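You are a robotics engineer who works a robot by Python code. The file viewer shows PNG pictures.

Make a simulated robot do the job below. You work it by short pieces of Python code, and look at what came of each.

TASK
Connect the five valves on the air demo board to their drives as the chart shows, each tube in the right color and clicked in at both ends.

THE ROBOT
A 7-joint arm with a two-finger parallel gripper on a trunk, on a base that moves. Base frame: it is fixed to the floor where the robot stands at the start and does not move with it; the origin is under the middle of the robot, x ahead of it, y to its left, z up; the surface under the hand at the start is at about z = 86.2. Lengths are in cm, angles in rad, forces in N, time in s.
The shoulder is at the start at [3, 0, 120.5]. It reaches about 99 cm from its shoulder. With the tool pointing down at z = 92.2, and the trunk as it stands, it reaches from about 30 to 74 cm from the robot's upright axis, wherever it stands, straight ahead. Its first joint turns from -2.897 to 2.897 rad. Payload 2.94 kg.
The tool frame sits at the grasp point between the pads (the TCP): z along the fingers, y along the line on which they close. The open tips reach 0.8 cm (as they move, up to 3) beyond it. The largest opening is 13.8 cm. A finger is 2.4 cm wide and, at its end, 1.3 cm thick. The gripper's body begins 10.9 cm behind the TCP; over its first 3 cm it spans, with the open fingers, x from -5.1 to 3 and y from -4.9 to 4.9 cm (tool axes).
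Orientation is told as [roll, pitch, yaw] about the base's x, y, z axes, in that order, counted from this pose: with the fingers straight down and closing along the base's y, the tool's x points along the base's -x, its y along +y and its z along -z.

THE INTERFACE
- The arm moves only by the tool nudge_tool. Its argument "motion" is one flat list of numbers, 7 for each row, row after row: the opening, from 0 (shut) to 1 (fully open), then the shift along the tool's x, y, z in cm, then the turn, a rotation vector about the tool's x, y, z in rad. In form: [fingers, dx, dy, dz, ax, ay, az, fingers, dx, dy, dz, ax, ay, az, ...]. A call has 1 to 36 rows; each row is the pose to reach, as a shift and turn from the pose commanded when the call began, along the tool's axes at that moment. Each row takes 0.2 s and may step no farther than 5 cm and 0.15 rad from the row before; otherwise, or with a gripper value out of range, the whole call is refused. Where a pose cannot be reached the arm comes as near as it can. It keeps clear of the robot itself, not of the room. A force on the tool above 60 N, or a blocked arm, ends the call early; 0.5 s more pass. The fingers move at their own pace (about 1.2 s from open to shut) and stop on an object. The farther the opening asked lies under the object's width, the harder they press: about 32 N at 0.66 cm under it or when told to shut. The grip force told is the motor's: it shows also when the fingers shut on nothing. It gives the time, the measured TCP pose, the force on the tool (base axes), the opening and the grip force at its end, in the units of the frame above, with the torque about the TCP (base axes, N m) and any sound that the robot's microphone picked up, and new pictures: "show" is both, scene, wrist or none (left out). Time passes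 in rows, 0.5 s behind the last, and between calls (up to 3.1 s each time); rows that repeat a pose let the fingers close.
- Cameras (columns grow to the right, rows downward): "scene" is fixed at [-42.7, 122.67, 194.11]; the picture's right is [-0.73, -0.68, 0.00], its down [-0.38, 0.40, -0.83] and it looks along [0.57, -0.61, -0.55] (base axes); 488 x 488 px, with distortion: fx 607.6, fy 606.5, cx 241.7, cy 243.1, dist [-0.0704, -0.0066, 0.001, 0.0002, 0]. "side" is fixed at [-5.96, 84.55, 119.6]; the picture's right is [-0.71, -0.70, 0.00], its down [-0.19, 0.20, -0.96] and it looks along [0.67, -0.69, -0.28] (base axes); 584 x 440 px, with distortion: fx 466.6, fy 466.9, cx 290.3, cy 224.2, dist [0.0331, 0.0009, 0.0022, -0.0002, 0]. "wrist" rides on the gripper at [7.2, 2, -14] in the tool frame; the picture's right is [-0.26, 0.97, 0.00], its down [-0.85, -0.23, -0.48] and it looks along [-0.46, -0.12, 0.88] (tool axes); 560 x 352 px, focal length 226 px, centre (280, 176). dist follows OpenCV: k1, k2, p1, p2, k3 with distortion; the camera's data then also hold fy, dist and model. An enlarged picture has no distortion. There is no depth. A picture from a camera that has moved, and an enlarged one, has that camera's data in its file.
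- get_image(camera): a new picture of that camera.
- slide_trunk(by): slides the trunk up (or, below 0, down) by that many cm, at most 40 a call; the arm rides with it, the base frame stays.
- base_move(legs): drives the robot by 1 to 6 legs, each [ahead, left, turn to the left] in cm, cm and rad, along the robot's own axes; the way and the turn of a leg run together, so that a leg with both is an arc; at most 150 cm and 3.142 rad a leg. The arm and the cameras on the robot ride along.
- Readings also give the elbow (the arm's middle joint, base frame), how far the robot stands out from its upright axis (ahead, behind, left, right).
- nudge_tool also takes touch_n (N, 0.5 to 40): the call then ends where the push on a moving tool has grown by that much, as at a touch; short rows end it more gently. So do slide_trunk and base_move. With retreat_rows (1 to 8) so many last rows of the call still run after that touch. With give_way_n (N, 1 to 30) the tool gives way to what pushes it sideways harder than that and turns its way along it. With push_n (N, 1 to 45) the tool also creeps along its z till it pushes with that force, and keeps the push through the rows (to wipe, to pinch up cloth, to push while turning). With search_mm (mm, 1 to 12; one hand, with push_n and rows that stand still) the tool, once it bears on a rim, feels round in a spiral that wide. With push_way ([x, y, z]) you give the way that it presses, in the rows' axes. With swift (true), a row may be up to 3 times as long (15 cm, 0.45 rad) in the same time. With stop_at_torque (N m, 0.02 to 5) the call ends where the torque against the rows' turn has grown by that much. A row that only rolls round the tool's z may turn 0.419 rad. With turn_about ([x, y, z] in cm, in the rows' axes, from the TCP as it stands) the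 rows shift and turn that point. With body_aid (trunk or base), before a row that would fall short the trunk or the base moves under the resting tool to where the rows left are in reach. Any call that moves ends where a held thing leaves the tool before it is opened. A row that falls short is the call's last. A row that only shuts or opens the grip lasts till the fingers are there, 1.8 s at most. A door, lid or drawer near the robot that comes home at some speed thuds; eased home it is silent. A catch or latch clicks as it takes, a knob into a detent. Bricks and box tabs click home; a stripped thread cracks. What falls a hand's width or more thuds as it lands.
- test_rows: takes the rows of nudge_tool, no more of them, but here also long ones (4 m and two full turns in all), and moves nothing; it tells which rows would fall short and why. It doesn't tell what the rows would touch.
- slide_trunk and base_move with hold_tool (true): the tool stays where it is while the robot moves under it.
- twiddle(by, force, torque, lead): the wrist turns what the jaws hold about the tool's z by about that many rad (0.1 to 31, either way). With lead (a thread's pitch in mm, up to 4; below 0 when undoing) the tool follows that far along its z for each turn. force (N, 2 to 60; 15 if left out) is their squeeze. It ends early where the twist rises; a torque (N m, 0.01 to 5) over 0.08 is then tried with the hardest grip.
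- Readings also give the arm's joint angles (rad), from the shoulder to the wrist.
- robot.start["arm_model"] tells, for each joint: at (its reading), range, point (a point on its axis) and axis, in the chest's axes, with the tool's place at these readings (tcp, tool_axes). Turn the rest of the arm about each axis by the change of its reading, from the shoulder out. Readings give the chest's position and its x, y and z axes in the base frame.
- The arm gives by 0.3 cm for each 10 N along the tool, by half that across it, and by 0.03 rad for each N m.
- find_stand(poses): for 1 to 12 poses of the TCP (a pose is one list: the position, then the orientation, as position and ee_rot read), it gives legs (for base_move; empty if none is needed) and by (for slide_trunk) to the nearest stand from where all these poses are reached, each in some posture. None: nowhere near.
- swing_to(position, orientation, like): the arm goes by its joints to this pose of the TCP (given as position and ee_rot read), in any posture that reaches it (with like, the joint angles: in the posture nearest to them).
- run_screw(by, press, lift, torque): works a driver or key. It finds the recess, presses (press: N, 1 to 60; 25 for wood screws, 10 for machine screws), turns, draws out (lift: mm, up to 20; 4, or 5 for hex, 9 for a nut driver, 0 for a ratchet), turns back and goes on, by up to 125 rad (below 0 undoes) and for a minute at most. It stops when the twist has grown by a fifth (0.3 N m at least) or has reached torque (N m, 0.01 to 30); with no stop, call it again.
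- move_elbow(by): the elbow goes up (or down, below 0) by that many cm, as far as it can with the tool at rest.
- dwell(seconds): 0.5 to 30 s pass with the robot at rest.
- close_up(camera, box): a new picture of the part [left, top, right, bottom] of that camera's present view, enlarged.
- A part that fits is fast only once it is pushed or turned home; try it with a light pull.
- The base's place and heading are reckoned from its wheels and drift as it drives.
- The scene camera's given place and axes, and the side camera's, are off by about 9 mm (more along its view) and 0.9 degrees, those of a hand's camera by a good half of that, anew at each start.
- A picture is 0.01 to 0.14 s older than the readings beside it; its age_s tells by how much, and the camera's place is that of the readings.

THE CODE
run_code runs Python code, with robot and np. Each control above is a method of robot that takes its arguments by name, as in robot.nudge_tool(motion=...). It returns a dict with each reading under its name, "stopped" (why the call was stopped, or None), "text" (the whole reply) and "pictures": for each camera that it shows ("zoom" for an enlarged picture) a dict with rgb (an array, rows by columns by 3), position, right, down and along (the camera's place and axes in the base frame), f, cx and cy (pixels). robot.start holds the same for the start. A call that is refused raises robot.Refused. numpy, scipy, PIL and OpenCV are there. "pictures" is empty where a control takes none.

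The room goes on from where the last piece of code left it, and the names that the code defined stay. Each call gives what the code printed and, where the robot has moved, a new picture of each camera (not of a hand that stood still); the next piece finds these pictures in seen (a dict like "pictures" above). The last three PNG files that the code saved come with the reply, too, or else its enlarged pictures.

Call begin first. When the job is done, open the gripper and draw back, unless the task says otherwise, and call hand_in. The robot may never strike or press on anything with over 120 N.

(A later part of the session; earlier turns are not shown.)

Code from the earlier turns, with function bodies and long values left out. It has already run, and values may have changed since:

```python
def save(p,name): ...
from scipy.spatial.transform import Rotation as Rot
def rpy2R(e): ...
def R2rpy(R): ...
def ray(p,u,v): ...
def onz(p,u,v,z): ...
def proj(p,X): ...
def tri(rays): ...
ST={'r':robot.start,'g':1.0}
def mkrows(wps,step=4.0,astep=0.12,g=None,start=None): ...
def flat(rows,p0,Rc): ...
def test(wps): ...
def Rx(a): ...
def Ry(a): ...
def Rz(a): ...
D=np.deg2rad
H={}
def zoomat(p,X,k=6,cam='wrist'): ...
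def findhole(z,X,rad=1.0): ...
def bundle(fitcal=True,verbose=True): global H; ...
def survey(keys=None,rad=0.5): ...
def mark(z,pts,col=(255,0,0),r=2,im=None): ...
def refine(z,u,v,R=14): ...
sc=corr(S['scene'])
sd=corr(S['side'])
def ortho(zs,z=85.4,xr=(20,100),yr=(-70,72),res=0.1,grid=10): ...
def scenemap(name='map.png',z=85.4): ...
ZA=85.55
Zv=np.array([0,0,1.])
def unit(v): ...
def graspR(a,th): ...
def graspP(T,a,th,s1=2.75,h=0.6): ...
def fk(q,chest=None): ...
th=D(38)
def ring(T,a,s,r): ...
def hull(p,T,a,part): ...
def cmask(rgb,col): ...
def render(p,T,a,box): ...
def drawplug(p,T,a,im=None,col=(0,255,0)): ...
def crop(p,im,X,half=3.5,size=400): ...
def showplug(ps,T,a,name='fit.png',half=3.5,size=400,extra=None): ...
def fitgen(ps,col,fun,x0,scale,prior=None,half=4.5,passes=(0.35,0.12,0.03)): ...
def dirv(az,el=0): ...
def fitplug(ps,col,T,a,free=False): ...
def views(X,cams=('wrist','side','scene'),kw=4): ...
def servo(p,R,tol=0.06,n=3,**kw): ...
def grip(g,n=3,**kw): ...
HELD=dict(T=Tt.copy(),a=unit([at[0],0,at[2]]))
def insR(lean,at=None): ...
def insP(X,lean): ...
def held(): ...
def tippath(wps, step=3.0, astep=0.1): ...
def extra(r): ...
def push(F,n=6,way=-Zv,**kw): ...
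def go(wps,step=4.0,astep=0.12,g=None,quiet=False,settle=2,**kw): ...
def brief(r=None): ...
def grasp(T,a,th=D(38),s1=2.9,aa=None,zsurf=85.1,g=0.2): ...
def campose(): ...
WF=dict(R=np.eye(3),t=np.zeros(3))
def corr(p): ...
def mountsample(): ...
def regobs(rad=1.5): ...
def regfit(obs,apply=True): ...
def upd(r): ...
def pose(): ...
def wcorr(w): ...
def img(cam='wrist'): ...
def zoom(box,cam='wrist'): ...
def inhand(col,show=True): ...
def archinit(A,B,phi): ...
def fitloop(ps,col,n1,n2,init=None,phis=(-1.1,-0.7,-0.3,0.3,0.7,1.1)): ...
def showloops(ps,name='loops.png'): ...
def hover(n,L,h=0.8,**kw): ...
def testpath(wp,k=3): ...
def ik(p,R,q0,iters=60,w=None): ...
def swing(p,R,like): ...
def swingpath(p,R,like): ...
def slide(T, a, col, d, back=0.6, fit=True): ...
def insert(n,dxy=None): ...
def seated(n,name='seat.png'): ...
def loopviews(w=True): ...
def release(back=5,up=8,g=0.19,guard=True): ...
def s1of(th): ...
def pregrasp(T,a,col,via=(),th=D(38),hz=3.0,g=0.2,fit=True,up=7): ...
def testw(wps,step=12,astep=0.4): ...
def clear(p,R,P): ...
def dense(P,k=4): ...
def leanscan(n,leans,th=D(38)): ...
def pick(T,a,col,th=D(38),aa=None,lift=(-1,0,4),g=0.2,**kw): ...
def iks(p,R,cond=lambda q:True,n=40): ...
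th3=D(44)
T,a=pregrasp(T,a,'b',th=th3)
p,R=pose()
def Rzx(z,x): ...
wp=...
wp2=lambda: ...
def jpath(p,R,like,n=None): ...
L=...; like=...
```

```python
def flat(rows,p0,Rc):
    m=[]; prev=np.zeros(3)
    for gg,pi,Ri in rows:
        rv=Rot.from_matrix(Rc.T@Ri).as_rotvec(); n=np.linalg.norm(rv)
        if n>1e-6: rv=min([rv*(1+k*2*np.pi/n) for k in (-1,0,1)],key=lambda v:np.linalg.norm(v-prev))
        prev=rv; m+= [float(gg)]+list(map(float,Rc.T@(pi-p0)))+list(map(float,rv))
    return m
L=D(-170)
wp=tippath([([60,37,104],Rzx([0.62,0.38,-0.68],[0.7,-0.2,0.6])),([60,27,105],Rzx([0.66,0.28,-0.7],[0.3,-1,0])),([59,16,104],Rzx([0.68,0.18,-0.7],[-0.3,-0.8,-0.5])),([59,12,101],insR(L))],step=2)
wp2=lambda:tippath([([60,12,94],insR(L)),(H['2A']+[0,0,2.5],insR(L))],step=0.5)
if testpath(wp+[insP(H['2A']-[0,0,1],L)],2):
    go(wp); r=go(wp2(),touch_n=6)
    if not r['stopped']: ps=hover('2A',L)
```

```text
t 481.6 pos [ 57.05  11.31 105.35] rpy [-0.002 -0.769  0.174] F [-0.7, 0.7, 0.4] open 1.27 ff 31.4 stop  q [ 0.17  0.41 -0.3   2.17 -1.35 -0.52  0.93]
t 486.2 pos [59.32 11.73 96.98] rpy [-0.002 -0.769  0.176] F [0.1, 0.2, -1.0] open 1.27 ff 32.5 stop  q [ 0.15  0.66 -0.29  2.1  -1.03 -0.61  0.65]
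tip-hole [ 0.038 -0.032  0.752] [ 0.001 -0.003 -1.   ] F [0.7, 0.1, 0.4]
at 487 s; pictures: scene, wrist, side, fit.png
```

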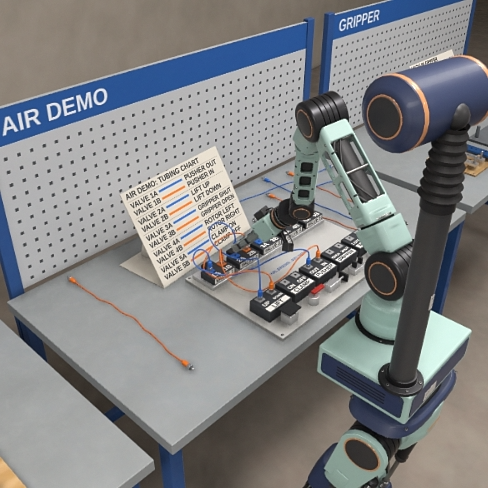

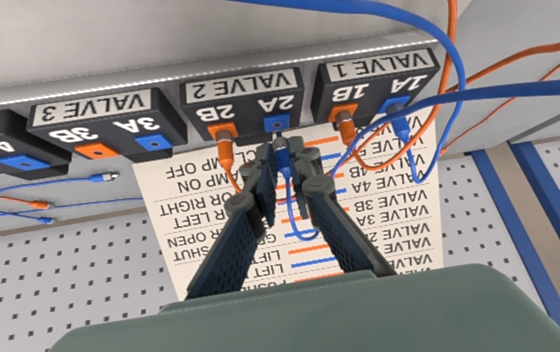

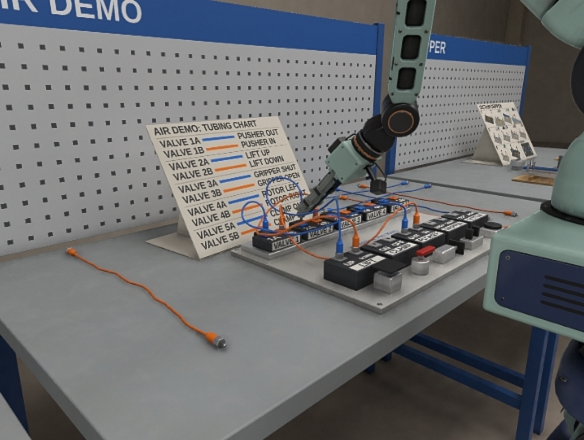

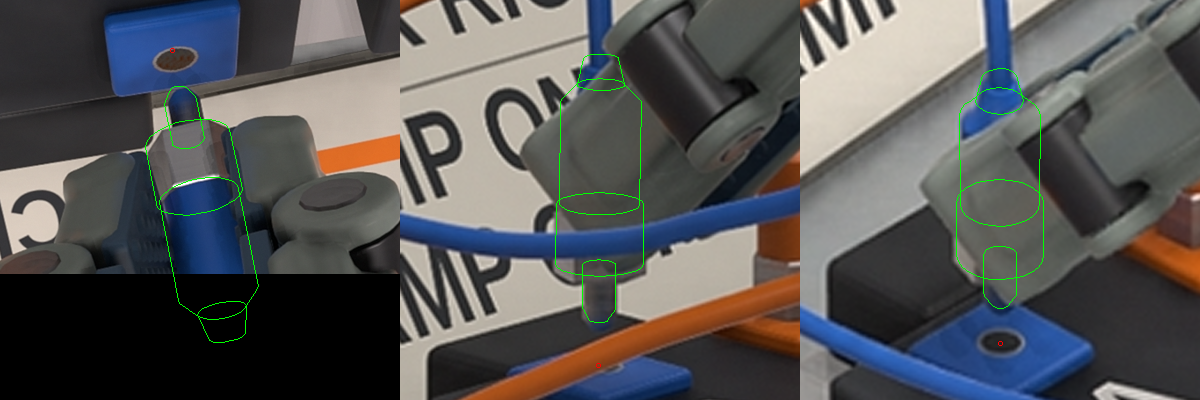

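```python
ok=insert('2A',(0.03,0.0))
if ok: ok=release(back=4,up=11)
seated('2A')
```

```text
touch at [-0.016 -0.087 -0.25 ] [-0.5, 0.4, 0.3]
push 7 tip [61.479 12.186 89.788] F [-1.3, 0.3, 5.7] open 1.27 ['mean force: [-1.44, 0.29, 5.2]']
push 17 tip [61.62  12.268 89.275] F [-2.4, 1.1, 16.4] open 1.27 ['mean force: [-2.57, 0.76, 13.03]', 'heard: snap']
SNAP [ 0.016 -0.039 -0.82 ]
push 2 tip [61.623 12.259 89.29 ] F [1.1, 1.2, 1.6] open 1.27 ['mean force: [-0.79, 0.64, 6.31]']
push 4 tip [61.424 12.23  89.165] F [0.5, 0.8, -6.2] open 1.27 ['mean force: [2.18, 0.68, -4.26]']
PULL TEST held
push 1.5 tip [61.446 12.227 89.172] F [-3.3, 1.2, 5.5] open 1.27 ['mean force: [-2.2, 0.73, 0.34]']
t 498.3 pos [59.42 11.52 93.4 ] rpy [ 0.006 -0.775  0.173] F [-0.3, 0.1, 0.1] open 2.63 ff 0.1 stop  q [ 0.15  0.76 -0.3   2.08 -0.95 -0.67  0.57]
t 504.9 pos [ 56.57  11.01 107.03] rpy [-0.001 -0.767  0.178] F [-0.3, -0.7, -0.1] open 2.63 ff 0.1 stop  q [ 0.19  0.37 -0.29  2.16 -1.46 -0.51  1.02]
at 505 s; pictures: scene, wrist, side, seat.png
```

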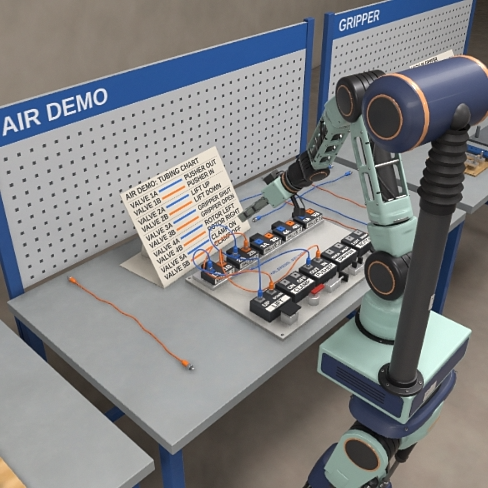

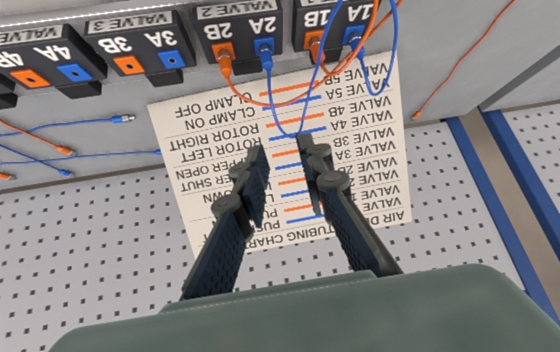

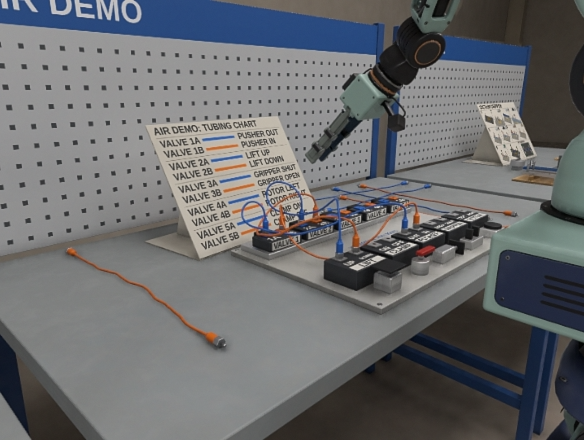

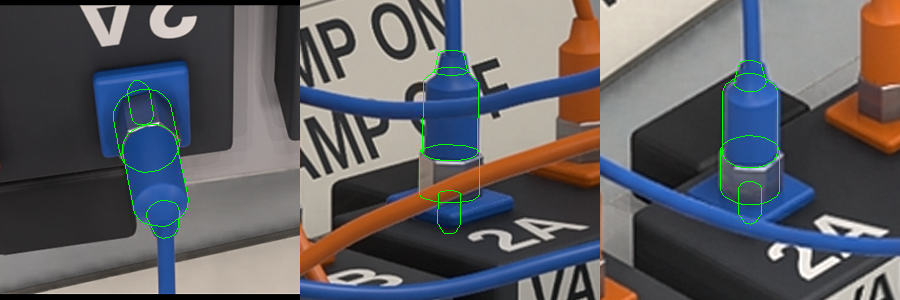

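```python
go([([52,8,116],pose()[1])])
like=[0.4,0.2,0,1.9,0,1.0,-0.4]
swingpath([44,6,117],rpy2R([0,0,0]),like)
try: swing([44,6,117],rpy2R([0,0,0]),like)
except robot.Refused as e: print(e)
```

```text
t 506.2 pos [ 52.1    7.69 116.02] rpy [ 0.001 -0.767  0.178] F [0.0, 0.3, 0.7] open 2.63 ff 0.1 stop  q [ 0.22  0.13 -0.39  2.15 -1.96 -0.6   1.44]
[ 0.421  0.231 -0.01   1.743  0.003  1.167 -0.432] 7.455155860240733e-07
[ 52.   8. 116.] [ 34.   5. 136.] [ 10.  22. 156.]
[ 56.   2. 120.] [ 35.   5. 137.] [ 11.  22. 156.]
[ 57.  -4. 122.] [ 36.   5. 138.] [ 11.  21. 156.]
[ 56.  -8. 123.] [ 38.   5. 139.] [ 12.  21. 155.]
[ 53. -11. 123.] [ 39.   5. 140.] [ 12.  21. 155.]
[ 50. -11. 121.] [ 41.   5. 141.] [ 12.  21. 155.]
[ 47.  -7. 119.] [ 42.   5. 142.] [ 13.  21. 155.]
[ 45.  -2. 117.] [ 43.   6. 143.] [ 13.  20. 155.]
[ 44.   6. 117.] [ 44.   6. 144.] [ 14.  20. 155.]
swing to q [ 0.42  0.23 -0.01  1.74  0.    1.17 -0.43] err 0.0 min z tcp 116.1 max x 57.0 min elbow z 154.8
[]
t 509.8 pos [ 43.88   5.74 116.92] rpy [ 0.    -0.004  0.001] F [1.0, 0.8, 0.0] open 2.63 ff 0.1 stop  q [ 0.44  0.23  0.02  1.74 -0.    1.16 -0.43]
at 510 s; pictures: scene, wrist, side
```

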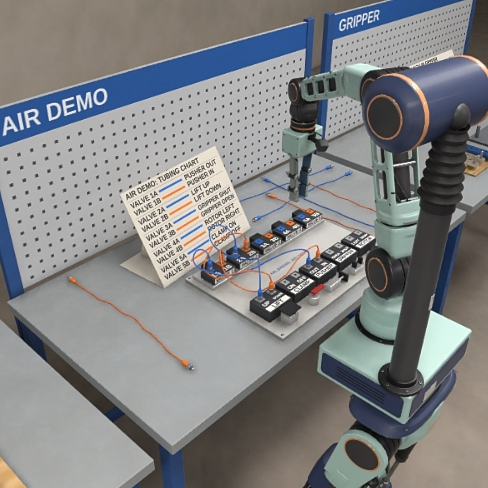

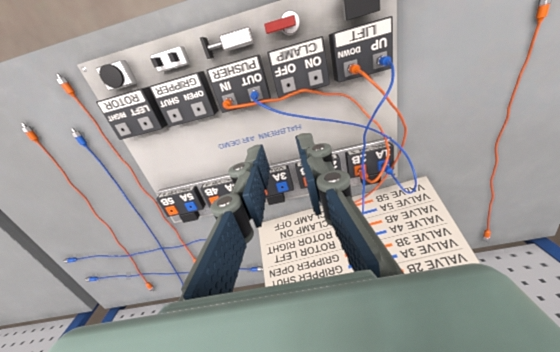

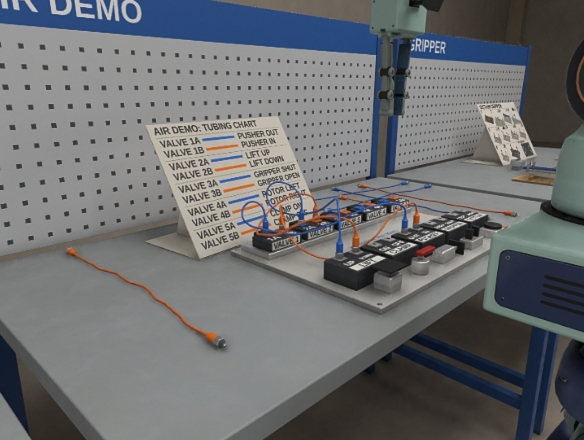

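```python
go([([44,20,116],rpy2R([0,0,0]))])
r=upd(robot.base_move(legs=[[0,-47,0]])); print(extra(r),r['robot x, y, heading'])
upd(robot.dwell(seconds=1))
ob=[]
for p,e in [([48,-16,110],[0,0.1,0]),([47,-20,103],[0,0.1,0.2]),([50,-20,104],[0,0.0,0.9]),([50,-18,105],[0,0.0,-0.8])]:
    go([(p,rpy2R(e))],settle=4,quiet=True); ob+=regobs()
regfit(ob); print(WF)
go([([68,-38,106],rpy2R([0,-0.1,0]))],g=0.9)
w=img(); zs=[zoomat(w,X,3) for X in ([75,-30,85],[75,-47,85],[86,-38,85],[84,-49,85])]
ortho(zs,85.2,(68,94),(-56,-24),0.035,5).save('a.png')
```

```text
t 511.1 pos [ 44.05  19.74 115.96] rpy [0.001 0.001 0.001] F [-0.9, 0.6, -0.3] open 2.63 ff 0.1 stop  q [ 0.23  0.14  0.13  1.88 -0.02  1.11 -0.1 ]
[] [0.13, -21.68, -0.001]
reg [-0.091 -0.246  0.003 -0.006] n 28 res [0.08 0.08 0.09 0.08 0.11 0.1  0.09 0.05 0.05 0.04 0.05 0.03 0.05 0.06 0.03 0.03 0.02 0.02 0.06 0.05 0.04 0.03 0.06 0.04 0.04 0.06 0.06 0.07]
{'R': array([[ 1.   , -0.003,  0.   ],
       [ 0.003,  1.   ,  0.   ],
       [ 0.   ,  0.   ,  1.   ]]), 't': array([-0.113, -0.126,  0.022])}
t 527.9 pos [ 67.89 -38.3  105.98] rpy [ 0.002 -0.106 -0.007] F [0.2, -0.2, -0.8] open 12.37 ff 0.0 stop  q [ 0.32  0.88  0.12  1.   -0.07  1.16 -0.22]
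at 528 s; pictures: scene, wrist, side, a.png
```

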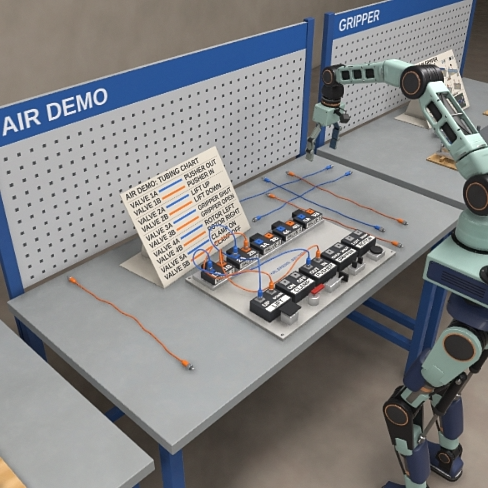

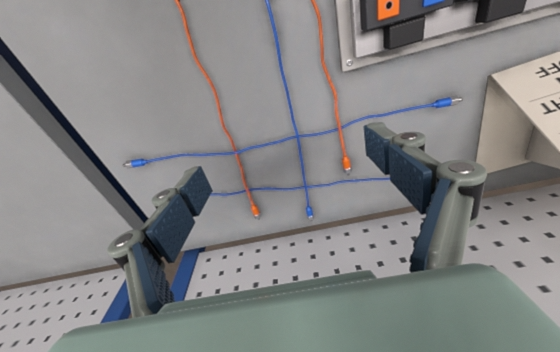

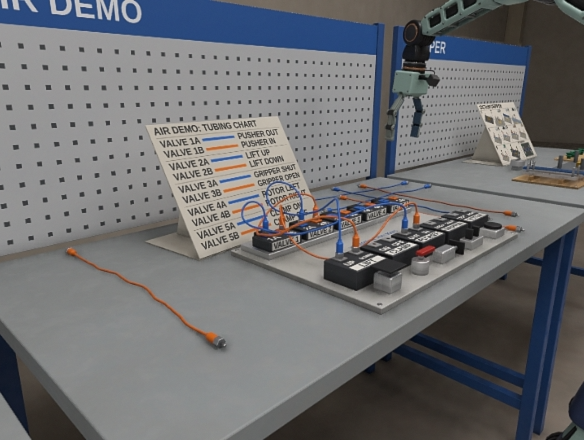

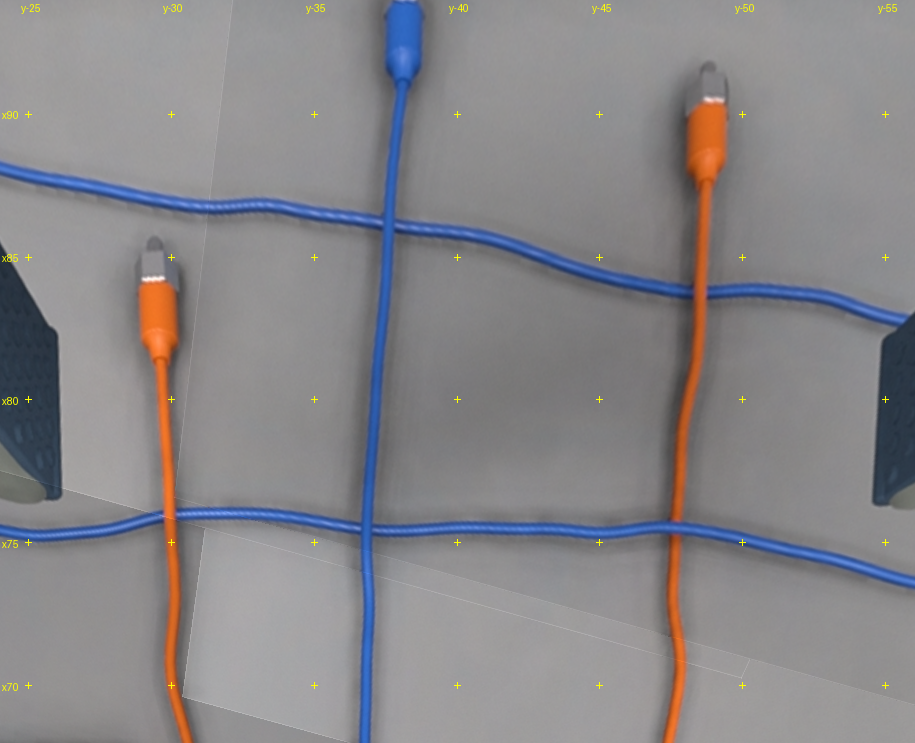

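```python
T,a=pregrasp([39.3,-37.8,ZA],[-1,0,0],'b',via=[([48,-38,110],rpy2R([0,0.3,0]))])
T=T+[0.15,0,0]
pick(T,a,'b')
Rv=rpy2R([0,0.0,0])
wp=tippath([([42,-39,100],rpy2R([0,0.4,0])),([52,-39,114],rpy2R([0,0.1,0])),([56,-39,122],Rv)],step=1.5)
if testpath(wp): go(wp)
save(zoomat(sc,[70,-40,100],3,'scene'),'a.png')
```

```text
t 531.4 pos [ 43.6  -37.78  90.75] rpy [-0.002  0.91  -0.005] F [0.5, 0.1, -0.6] open 2.72 ff 0.1 stop  q [ 0.27  1.27  0.03  1.01 -0.22  1.75 -0.18]
plug [ 39.079 -37.665  85.55 ] [-0.999 -0.034  0.   ] q [0.97]
touch True C1 [ 42.206 -37.759  85.067] want [ 42.085 -37.568  85.1  ]
t 537.8 pos [ 43.78 -37.75  87.79] rpy [0.007 0.905 0.043] F [-0.2, 0.6, -0.7] open 1.29 ff 31.5 stop  q [ 0.26  1.33  0.03  0.99 -0.24  1.71 -0.2 ]
in hand [1.037 0.239 4.983] [0.618 0.007 0.786]
inhand shift [-0.019  0.014] [0.72] {'T': array([1.125, 0.   , 4.889]), 'a': array([0.618, 0.   , 0.786]), 'col': 'b'}
t 545.1 pos [ 56.98 -39.08 127.03] rpy [-0.001 -0.003 -0.005] F [-0.4, -0.1, 0.0] open 1.29 ff 32.5 stop  q [ 0.37  0.55  0.1   0.98 -0.06  1.61 -0.28]
at 545 s; pictures: scene, wrist, side, fit.png, ih.png, a.png
```

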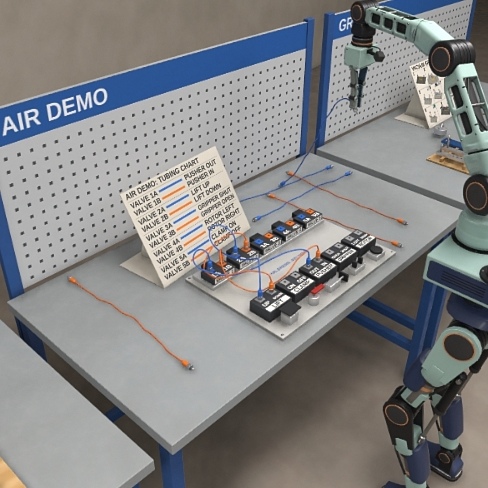

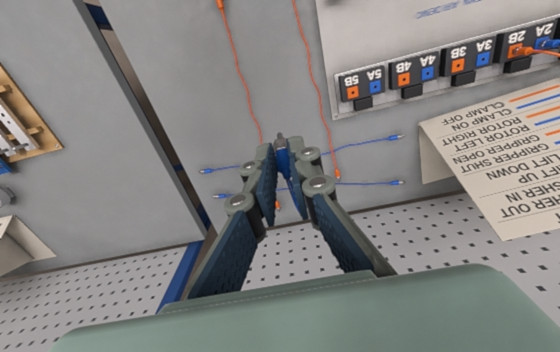

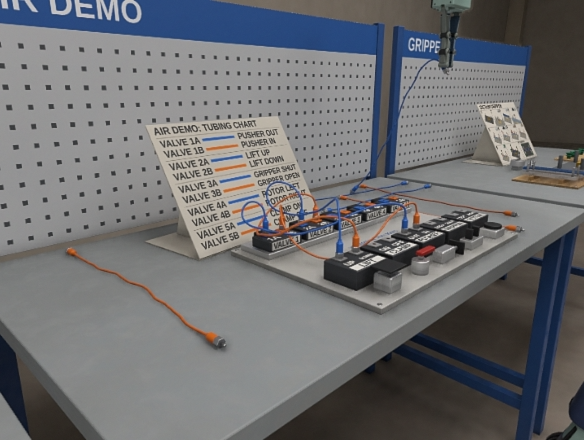

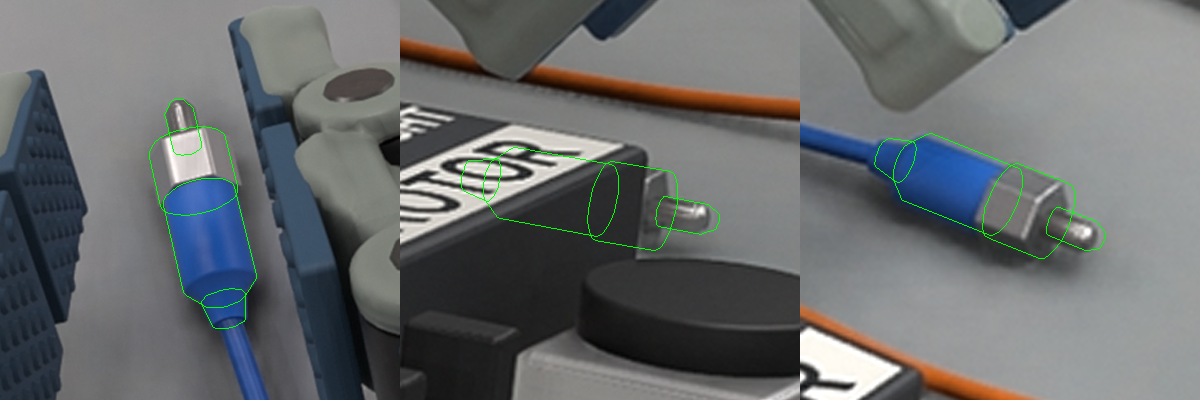

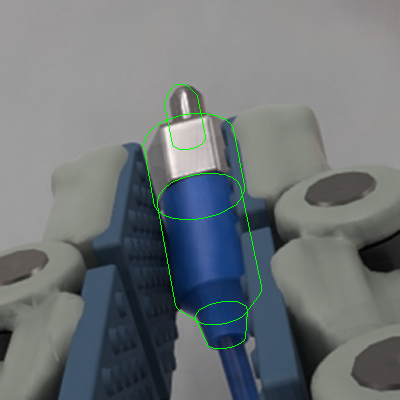

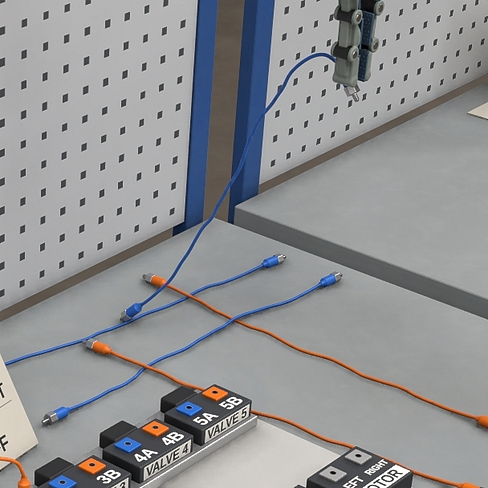

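```python
Rv=rpy2R([0,-0.15,0])
wp=tippath([([58,-39,131],Rv),([53,-39,134],Rv),([50,-39,134],Rv)],step=0.8)
if testpath(wp): go(wp)
upd(robot.dwell(seconds=2))
save(zoomat(sc,[65,-40,105],3,'scene'),'a.png'); save(zoomat(sd,[65,-40,105],2.5,'side'),'b.png')
```

```text
t 550.9 pos [ 50.46 -39.01 138.77] rpy [-0.005 -0.149 -0.006] F [0.4, 0.1, -0.4] open 1.29 ff 32.2 stop  q [ 0.45  0.29  0.1   1.04  0.02  1.67 -0.35]
at 553 s; pictures: scene, wrist, side, a.png, b.png
```

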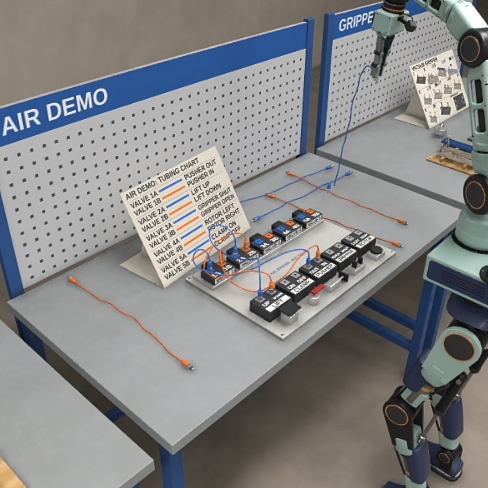

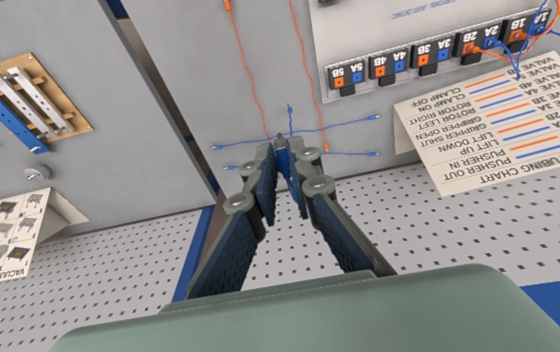

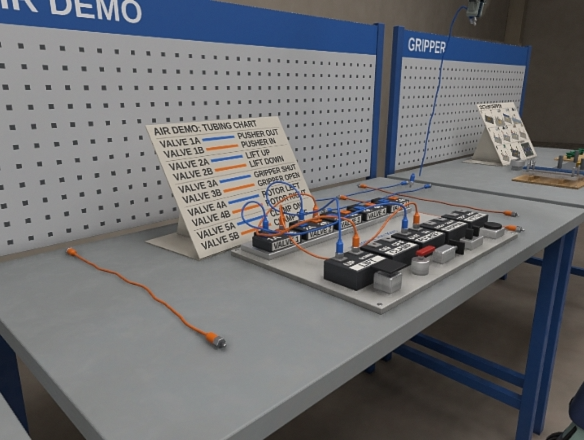

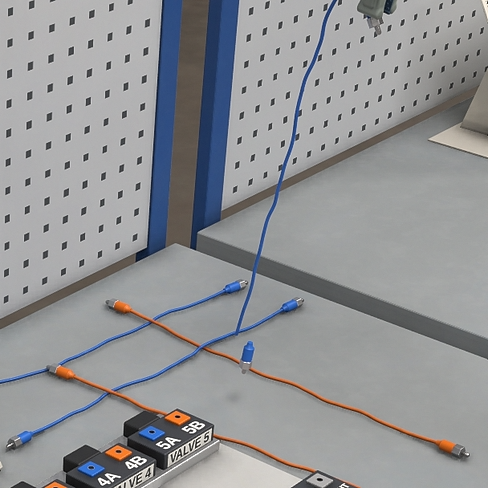

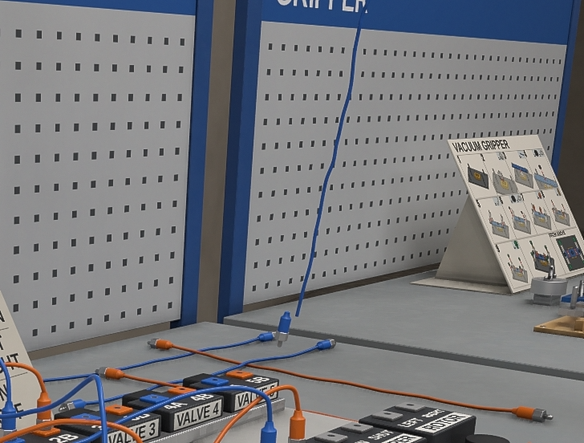

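```python
upd(robot.dwell(seconds=12))
a1=zoomat(sc,[62,-39,92],6,'scene'); a2=zoomat(sd,[62,-39,92],6,'side')
upd(robot.dwell(seconds=0.5))
a3=zoomat(sc,[62,-39,92],6,'scene')
save(np.hstack([a1['rgb'][:443],a2['rgb'],a3['rgb'][:443]]),'a.png')
```

```text
at 569 s; pictures: scene, wrist, side, a.png
```

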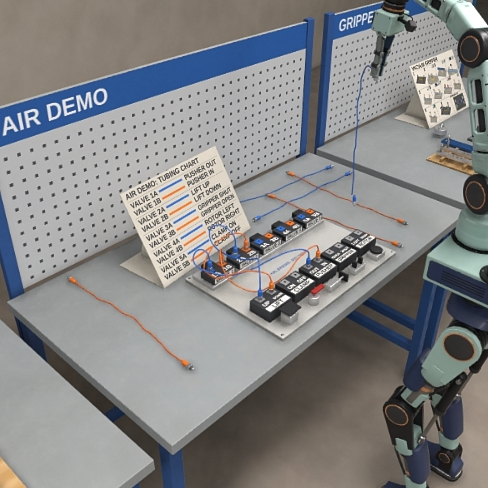

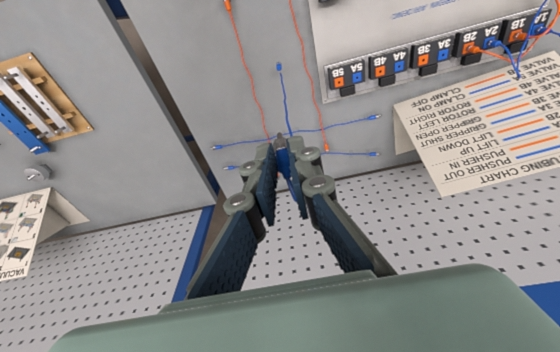

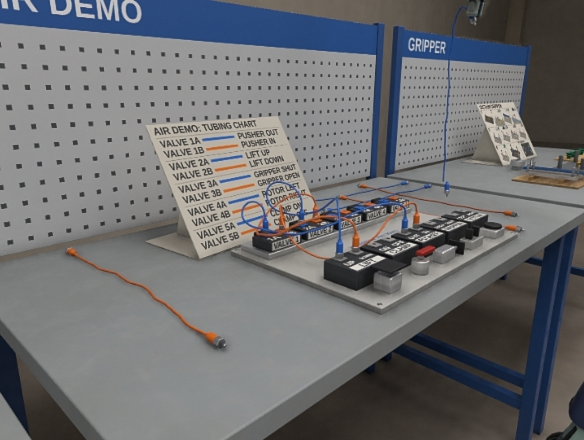

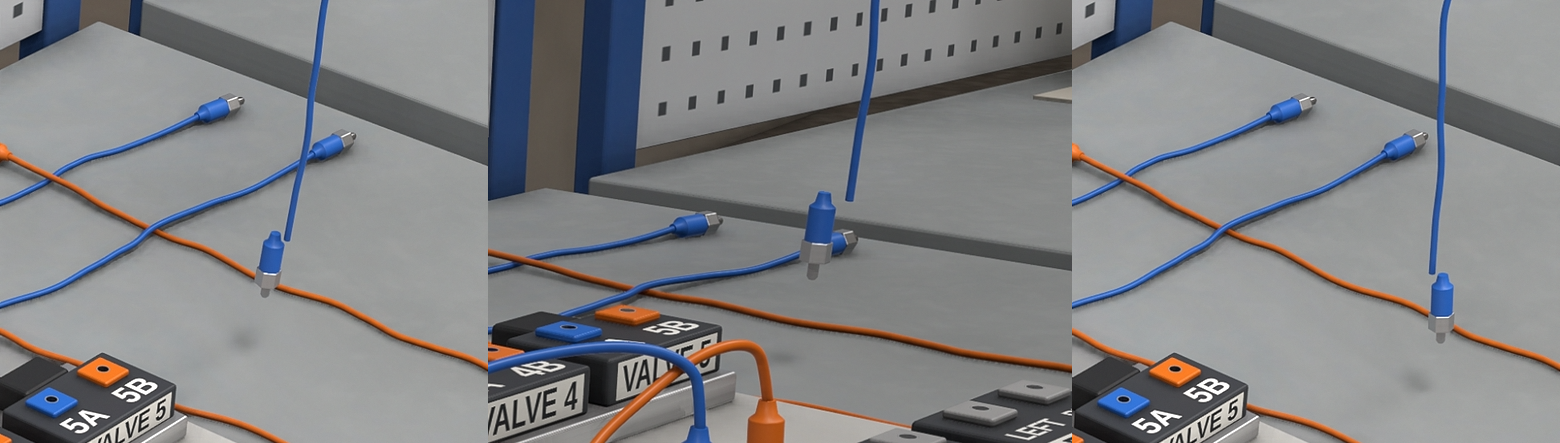

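```python
wp=tippath([([54,-39,133],Rv),([52,-39,128],Rv)],step=0.5)
go(wp); upd(robot.dwell(seconds=1))
L=D(140)
wp=tippath([([40,-39,118],rpy2R([0,0,0])),([30,-38,102],rpy2R([0,0,0])),([34,-24,99],rpy2R([0,-0.1,-0.4])),([39,-13,98],rpy2R([0,-0.5,-0.7])),(H['SHUT']+[0,0,3],insR(L))],step=1.5)
if testpath(wp+[insP(H['SHUT']-[0,0,1],L)]): 
    go(wp); ps=hover('SHUT',L)
```

```text
t 576.6 pos [ 52.29 -38.99 133.09] rpy [ 0.005 -0.154  0.001] F [-1.1, -0.1, -1.7] open 1.29 ff 31.6 stop  q [ 0.44  0.3   0.1   1.2   0.03  1.5  -0.35]
t 587.9 pos [ 40.17 -12.22  97.48] rpy [ 0.    -0.663 -0.7  ] F [-1.0, 0.7, -1.0] open 1.29 ff 32.0 stop  q [-0.37  0.47  0.35  2.41 -1.46  0.81  2.71]
tip-hole [-0.102  0.023  0.78 ] [-0.009 -0.004 -1.   ] F [0.5, 0.1, -0.5]
at 590 s; pictures: scene, wrist, side, fit.png
```

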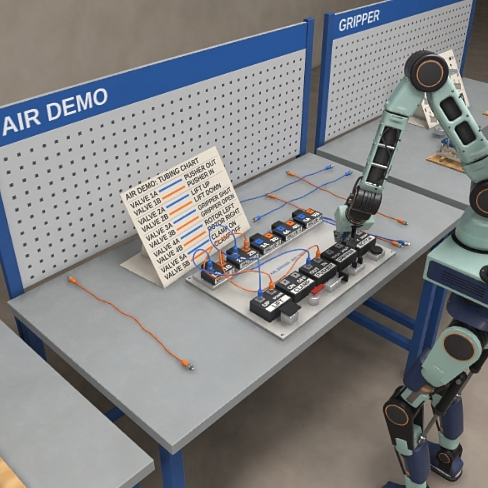

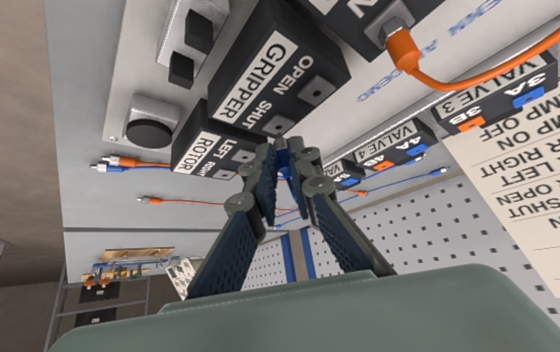

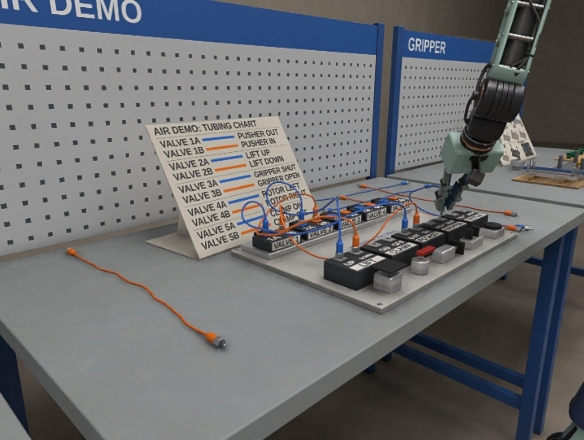

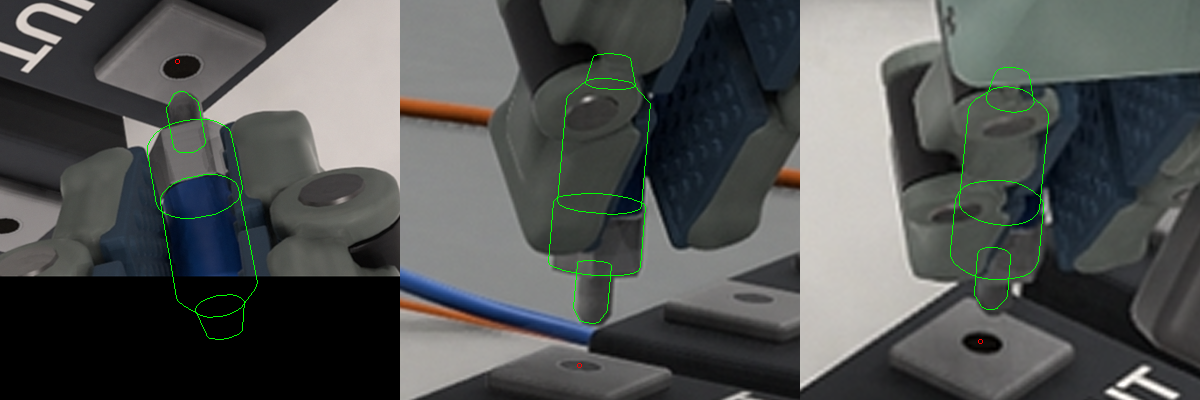

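```python
ok=insert('SHUT',(0.12,0.0))
if ok:
    push(2,4); r=push(4,5,way=Zv); print('PULL',r['contact_force']); push(1.5,3); grip(0.19,3)
    p,R=pose(); R2=Rot.from_rotvec(0.3*unit(np.cross(R[:,2],-Zv))).as_matrix()@R
    wps=[(p+[-1.5,1.3,2.5],R),(p+[-2.5,2,8],R2),(p+[-2,0,17],rpy2R([0,-0.1,-0.4]))]
    if testw(wps,3,0.1): go(wps,step=0.5,astep=0.04,touch_n=5)
seated('SHUT')
go([([38,-32,112],rpy2R([0,0.15,0]))],g=0.8)
w=img(); ortho([zoomat(w,[42,-32,85],1.6)],85.5,(22,65),(-52,-8),0.06,5).save('a.png')
```

```text
touch at [ 0.064 -0.026 -0.32 ] [-0.7, -1.4, 0.0]
push 7 tip [ 41.887 -13.457  89.723] F [-2.9, -0.7, 7.0] open 1.29 ['mean force: [-2.31, -1.75, 5.38]']
push 17 tip [ 41.903 -13.484  89.209] F [-3.5, -2.8, 16.3] open 1.29 ['mean force: [-2.78, -1.88, 12.46]', 'heard: snap']
SNAP [ 0.099 -0.08  -0.926]
push 2 tip [ 41.898 -13.483  89.213] F [-1.2, -1.4, 2.0] open 1.29 ['mean force: [-2.12, -2.48, 5.71]']
push 4 tip [ 41.877 -13.572  89.318] F [-1.1, -2.0, -3.9] open 1.29 ['mean force: [-0.93, -2.33, -4.58]']
PULL [-1.1, -2.0, -3.9]
push 1.5 tip [ 41.882 -13.579  89.319] F [-4.1, -1.7, 3.9] open 1.29 ['mean force: [-2.81, -1.75, 1.02]']
t 601.2 pos [ 40.36 -12.18  93.84] rpy [-0.014 -0.664 -0.695] F [0.4, 0.5, -0.1] open 2.63 ff 0.0 stop  q [-0.4   0.6   0.32  2.39 -1.56  0.82  2.83]
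t 610.0 pos [ 38.43 -12.12 110.65] rpy [ 0.008 -0.097 -0.399] F [-0.6, 0.9, 0.4] open 2.63 ff 0.1 stop  q [ 0.25  0.04  0.56  2.19 -0.11  0.84  0.78]
t 611.5 pos [ 37.91 -32.14 111.85] rpy [ 0.001  0.149 -0.003] F [-0.2, 0.5, -0.6] open 11.01 ff 0.1 stop  q [ 0.54  0.18  0.3   2.   -0.1   1.13 -0.18]
at 611 s; pictures: scene, wrist, side, seat.png, a.png
```

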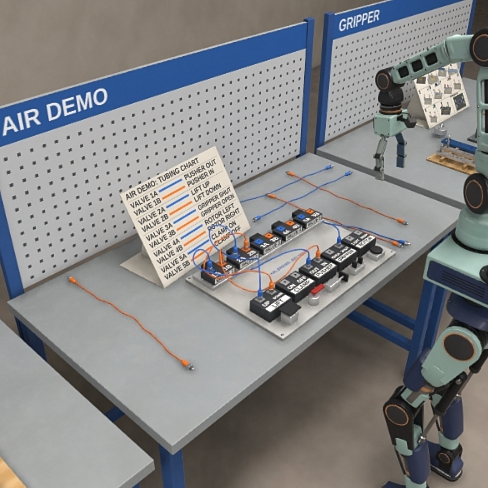

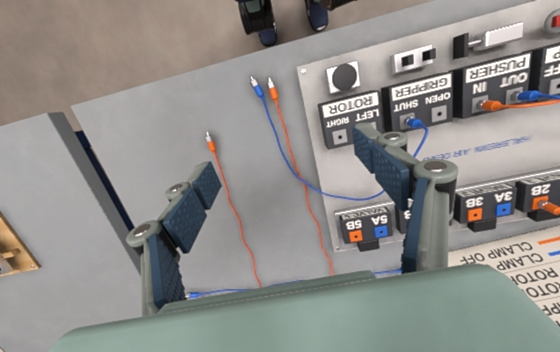

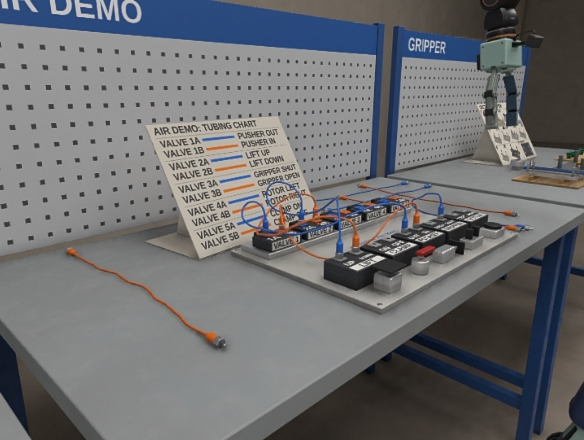

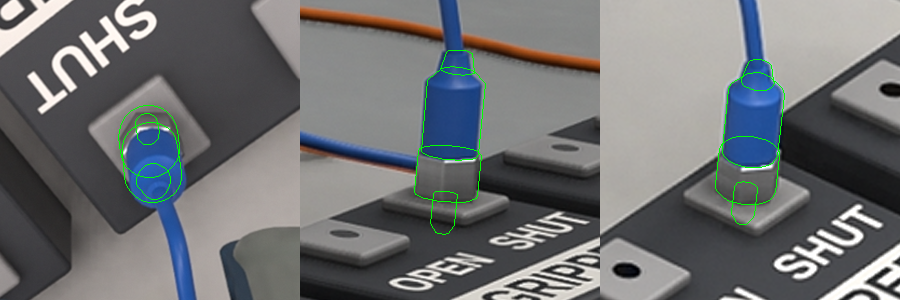

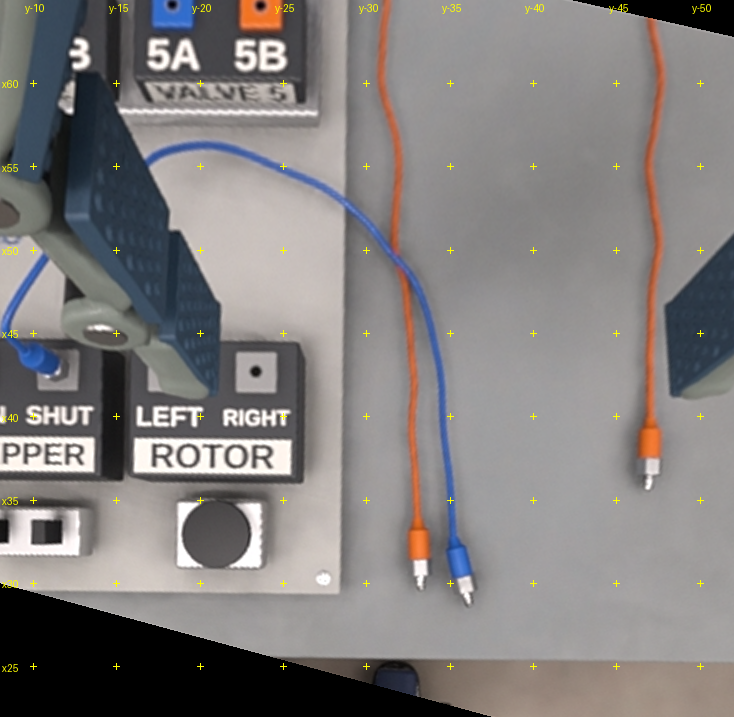

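```python
T,a=pregrasp([28.7,-36.1,ZA],[-0.97,-0.25,0],'b',via=[([36,-35,106],rpy2R([0,0.5,0.2]))])
w=img(); z=zoomat(w,[32,-34.4,85.5],4); To,ao=fitplug([z],'o',np.array([29.7,-33.2,ZA]),np.array([-1,0,0.]))
n=np.cross(Zv,a); c=T-2.86*a; print('offset of orange axis',( (To-2.86*ao)-c)@n, ((To-2.86*ao)-c)@a)
```

```text
t 614.1 pos [ 33.12 -34.86  90.72] rpy [-0.005  0.903  0.249] F [-0.4, 0.6, 0.2] open 2.76 ff 0.0 stop  q [ 0.33  1.02  0.24  1.66 -0.49  1.41 -0.04]
plug [ 28.659 -36.091  85.55 ] [-0.972 -0.236  0.   ] q [0.96]
plug [ 34.83  -30.931  85.55 ] [-0.956  0.295  0.   ] q [0.]
offset of orange axis -2.0951512181060115 -6.810065352761113
at 614 s; pictures: scene, wrist, side, fit.png
```

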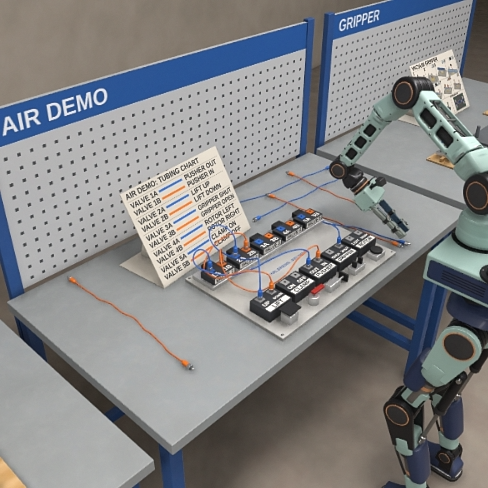

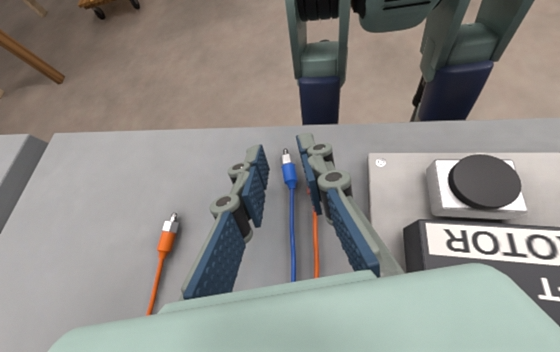

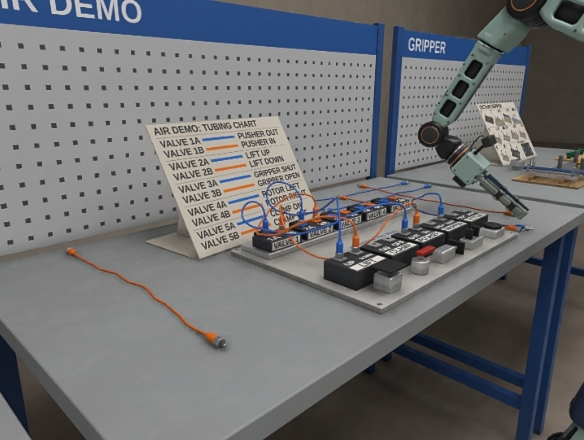

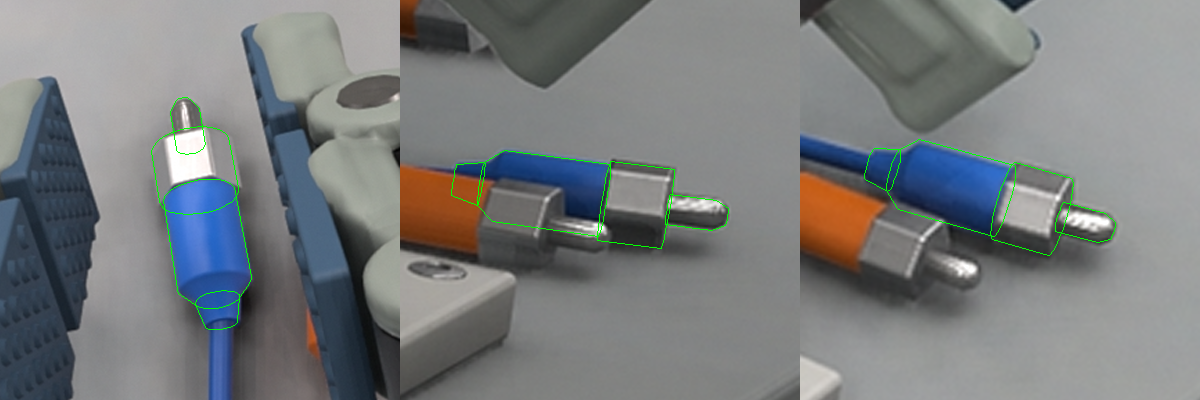

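```python
pg,Rg=graspP(T+0.9*n,a,th,2.86,h=0.45)
servo(pg+[0,0,1.8],Rg,step=1,n=2,tol=0.1)
r=go([(pg+[0,0,0.5],Rg)],step=0.1,touch_n=4)
if not r['stopped']:
    T,a=slide(T+0.9*n,a,'b',1.3)
```

```text
t 618.9 pos [ 33.08 -35.98  88.53] rpy [0.002 0.904 0.236] F [0.6, 0.2, -0.4] open 2.76 ff 0.0 stop  q [ 0.34  1.08  0.22  1.62 -0.5   1.39 -0.05]
t 622.5 pos [ 33.51 -37.38  88.42] rpy [-0.002  0.911  0.23 ] F [-0.1, 0.3, -0.6] open 2.78 ff 0.1 stop  q [ 0.35  1.09  0.2   1.59 -0.51  1.4  -0.08]
plug [ 28.421 -37.28   85.55 ] [-0.996  0.093  0.   ] q [0.97]
at 623 s; pictures: scene, wrist, side, fit.png
```

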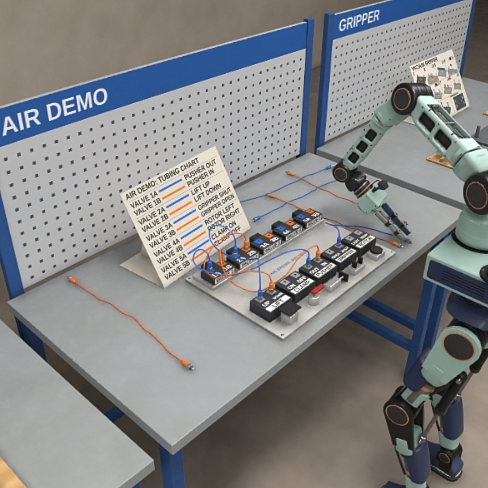

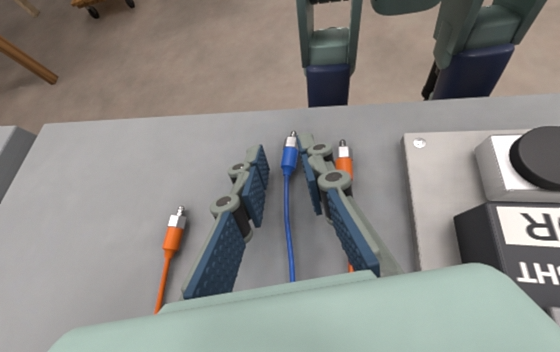

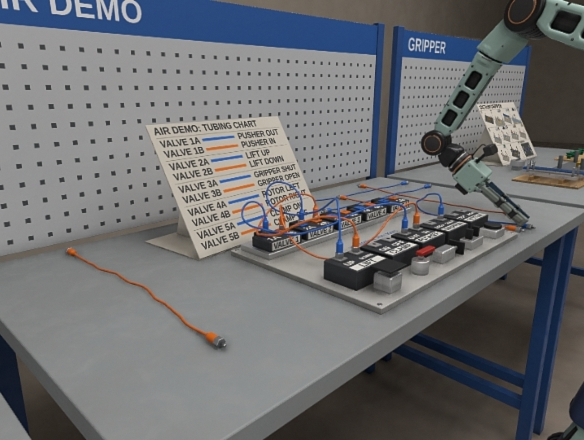

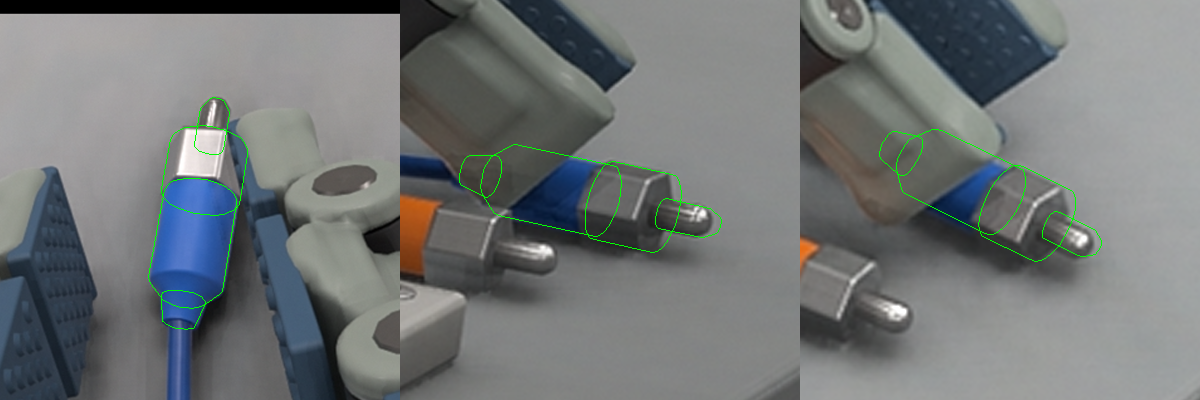

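```python
pick(T+[0.15,0,0],a,'b',aa=[-1,0.0,0],lift=(0,0,4))
L=D(-85)
wp=tippath([([34,-36,98],rpy2R([0,0.5,0.1])),([44,-28,106],rpy2R([0,0,0.7])),([55,-10,108],rpy2R([0,-0.4,1.4])),([60,1,104],insR(L))],step=2)
if testpath(wp+[insP(H['3A']-[0,0,1],L)],2):
    go(wp); r=go(tippath([(H['3A']+[0,0,2.5],insR(L))],step=0.5),touch_n=6)
    if not r['stopped']: ps=hover('3A',L)
```

```text
touch True C1 [ 31.502 -37.528  85.108] want [ 31.416 -37.547  85.1  ]
t 629.0 pos [ 33.03 -37.5   87.81] rpy [0.001 0.906 0.001] F [-0.8, -0.7, -0.2] open 1.27 ff 32.6 stop  q [ 0.43  1.12  0.18  1.52 -0.38  1.43 -0.03]
in hand [ 0.971 -0.018  4.937] [0.617 0.004 0.787]
inhand shift [0.102 0.003] [0.72] {'T': array([1.134, 0.   , 4.938]), 'a': array([0.617, 0.   , 0.787]), 'col': 'b'}
t 637.3 pos [ 60.23  -1.31 108.61] rpy [-0.003 -0.666  1.649] F [0.5, -0.1, 0.2] open 1.27 ff 32.0 stop  q [ 0.45  0.92  0.88  1.36  0.    1.01 -1.49]
t 642.8 pos [61.78 -0.55 97.13] rpy [ 0.    -0.665  1.659] F [-0.9, 0.3, -0.8] open 1.27 ff 32.2 stop  q [ 0.38  1.13  0.8   1.31 -0.06  0.89 -1.57]
tip-hole [ 0.03  -0.122  0.686] [ 0.  0. -1.] F [-0.3, 0.4, -0.4]
at 645 s; pictures: scene, wrist, side, ih.png, fit.png
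```

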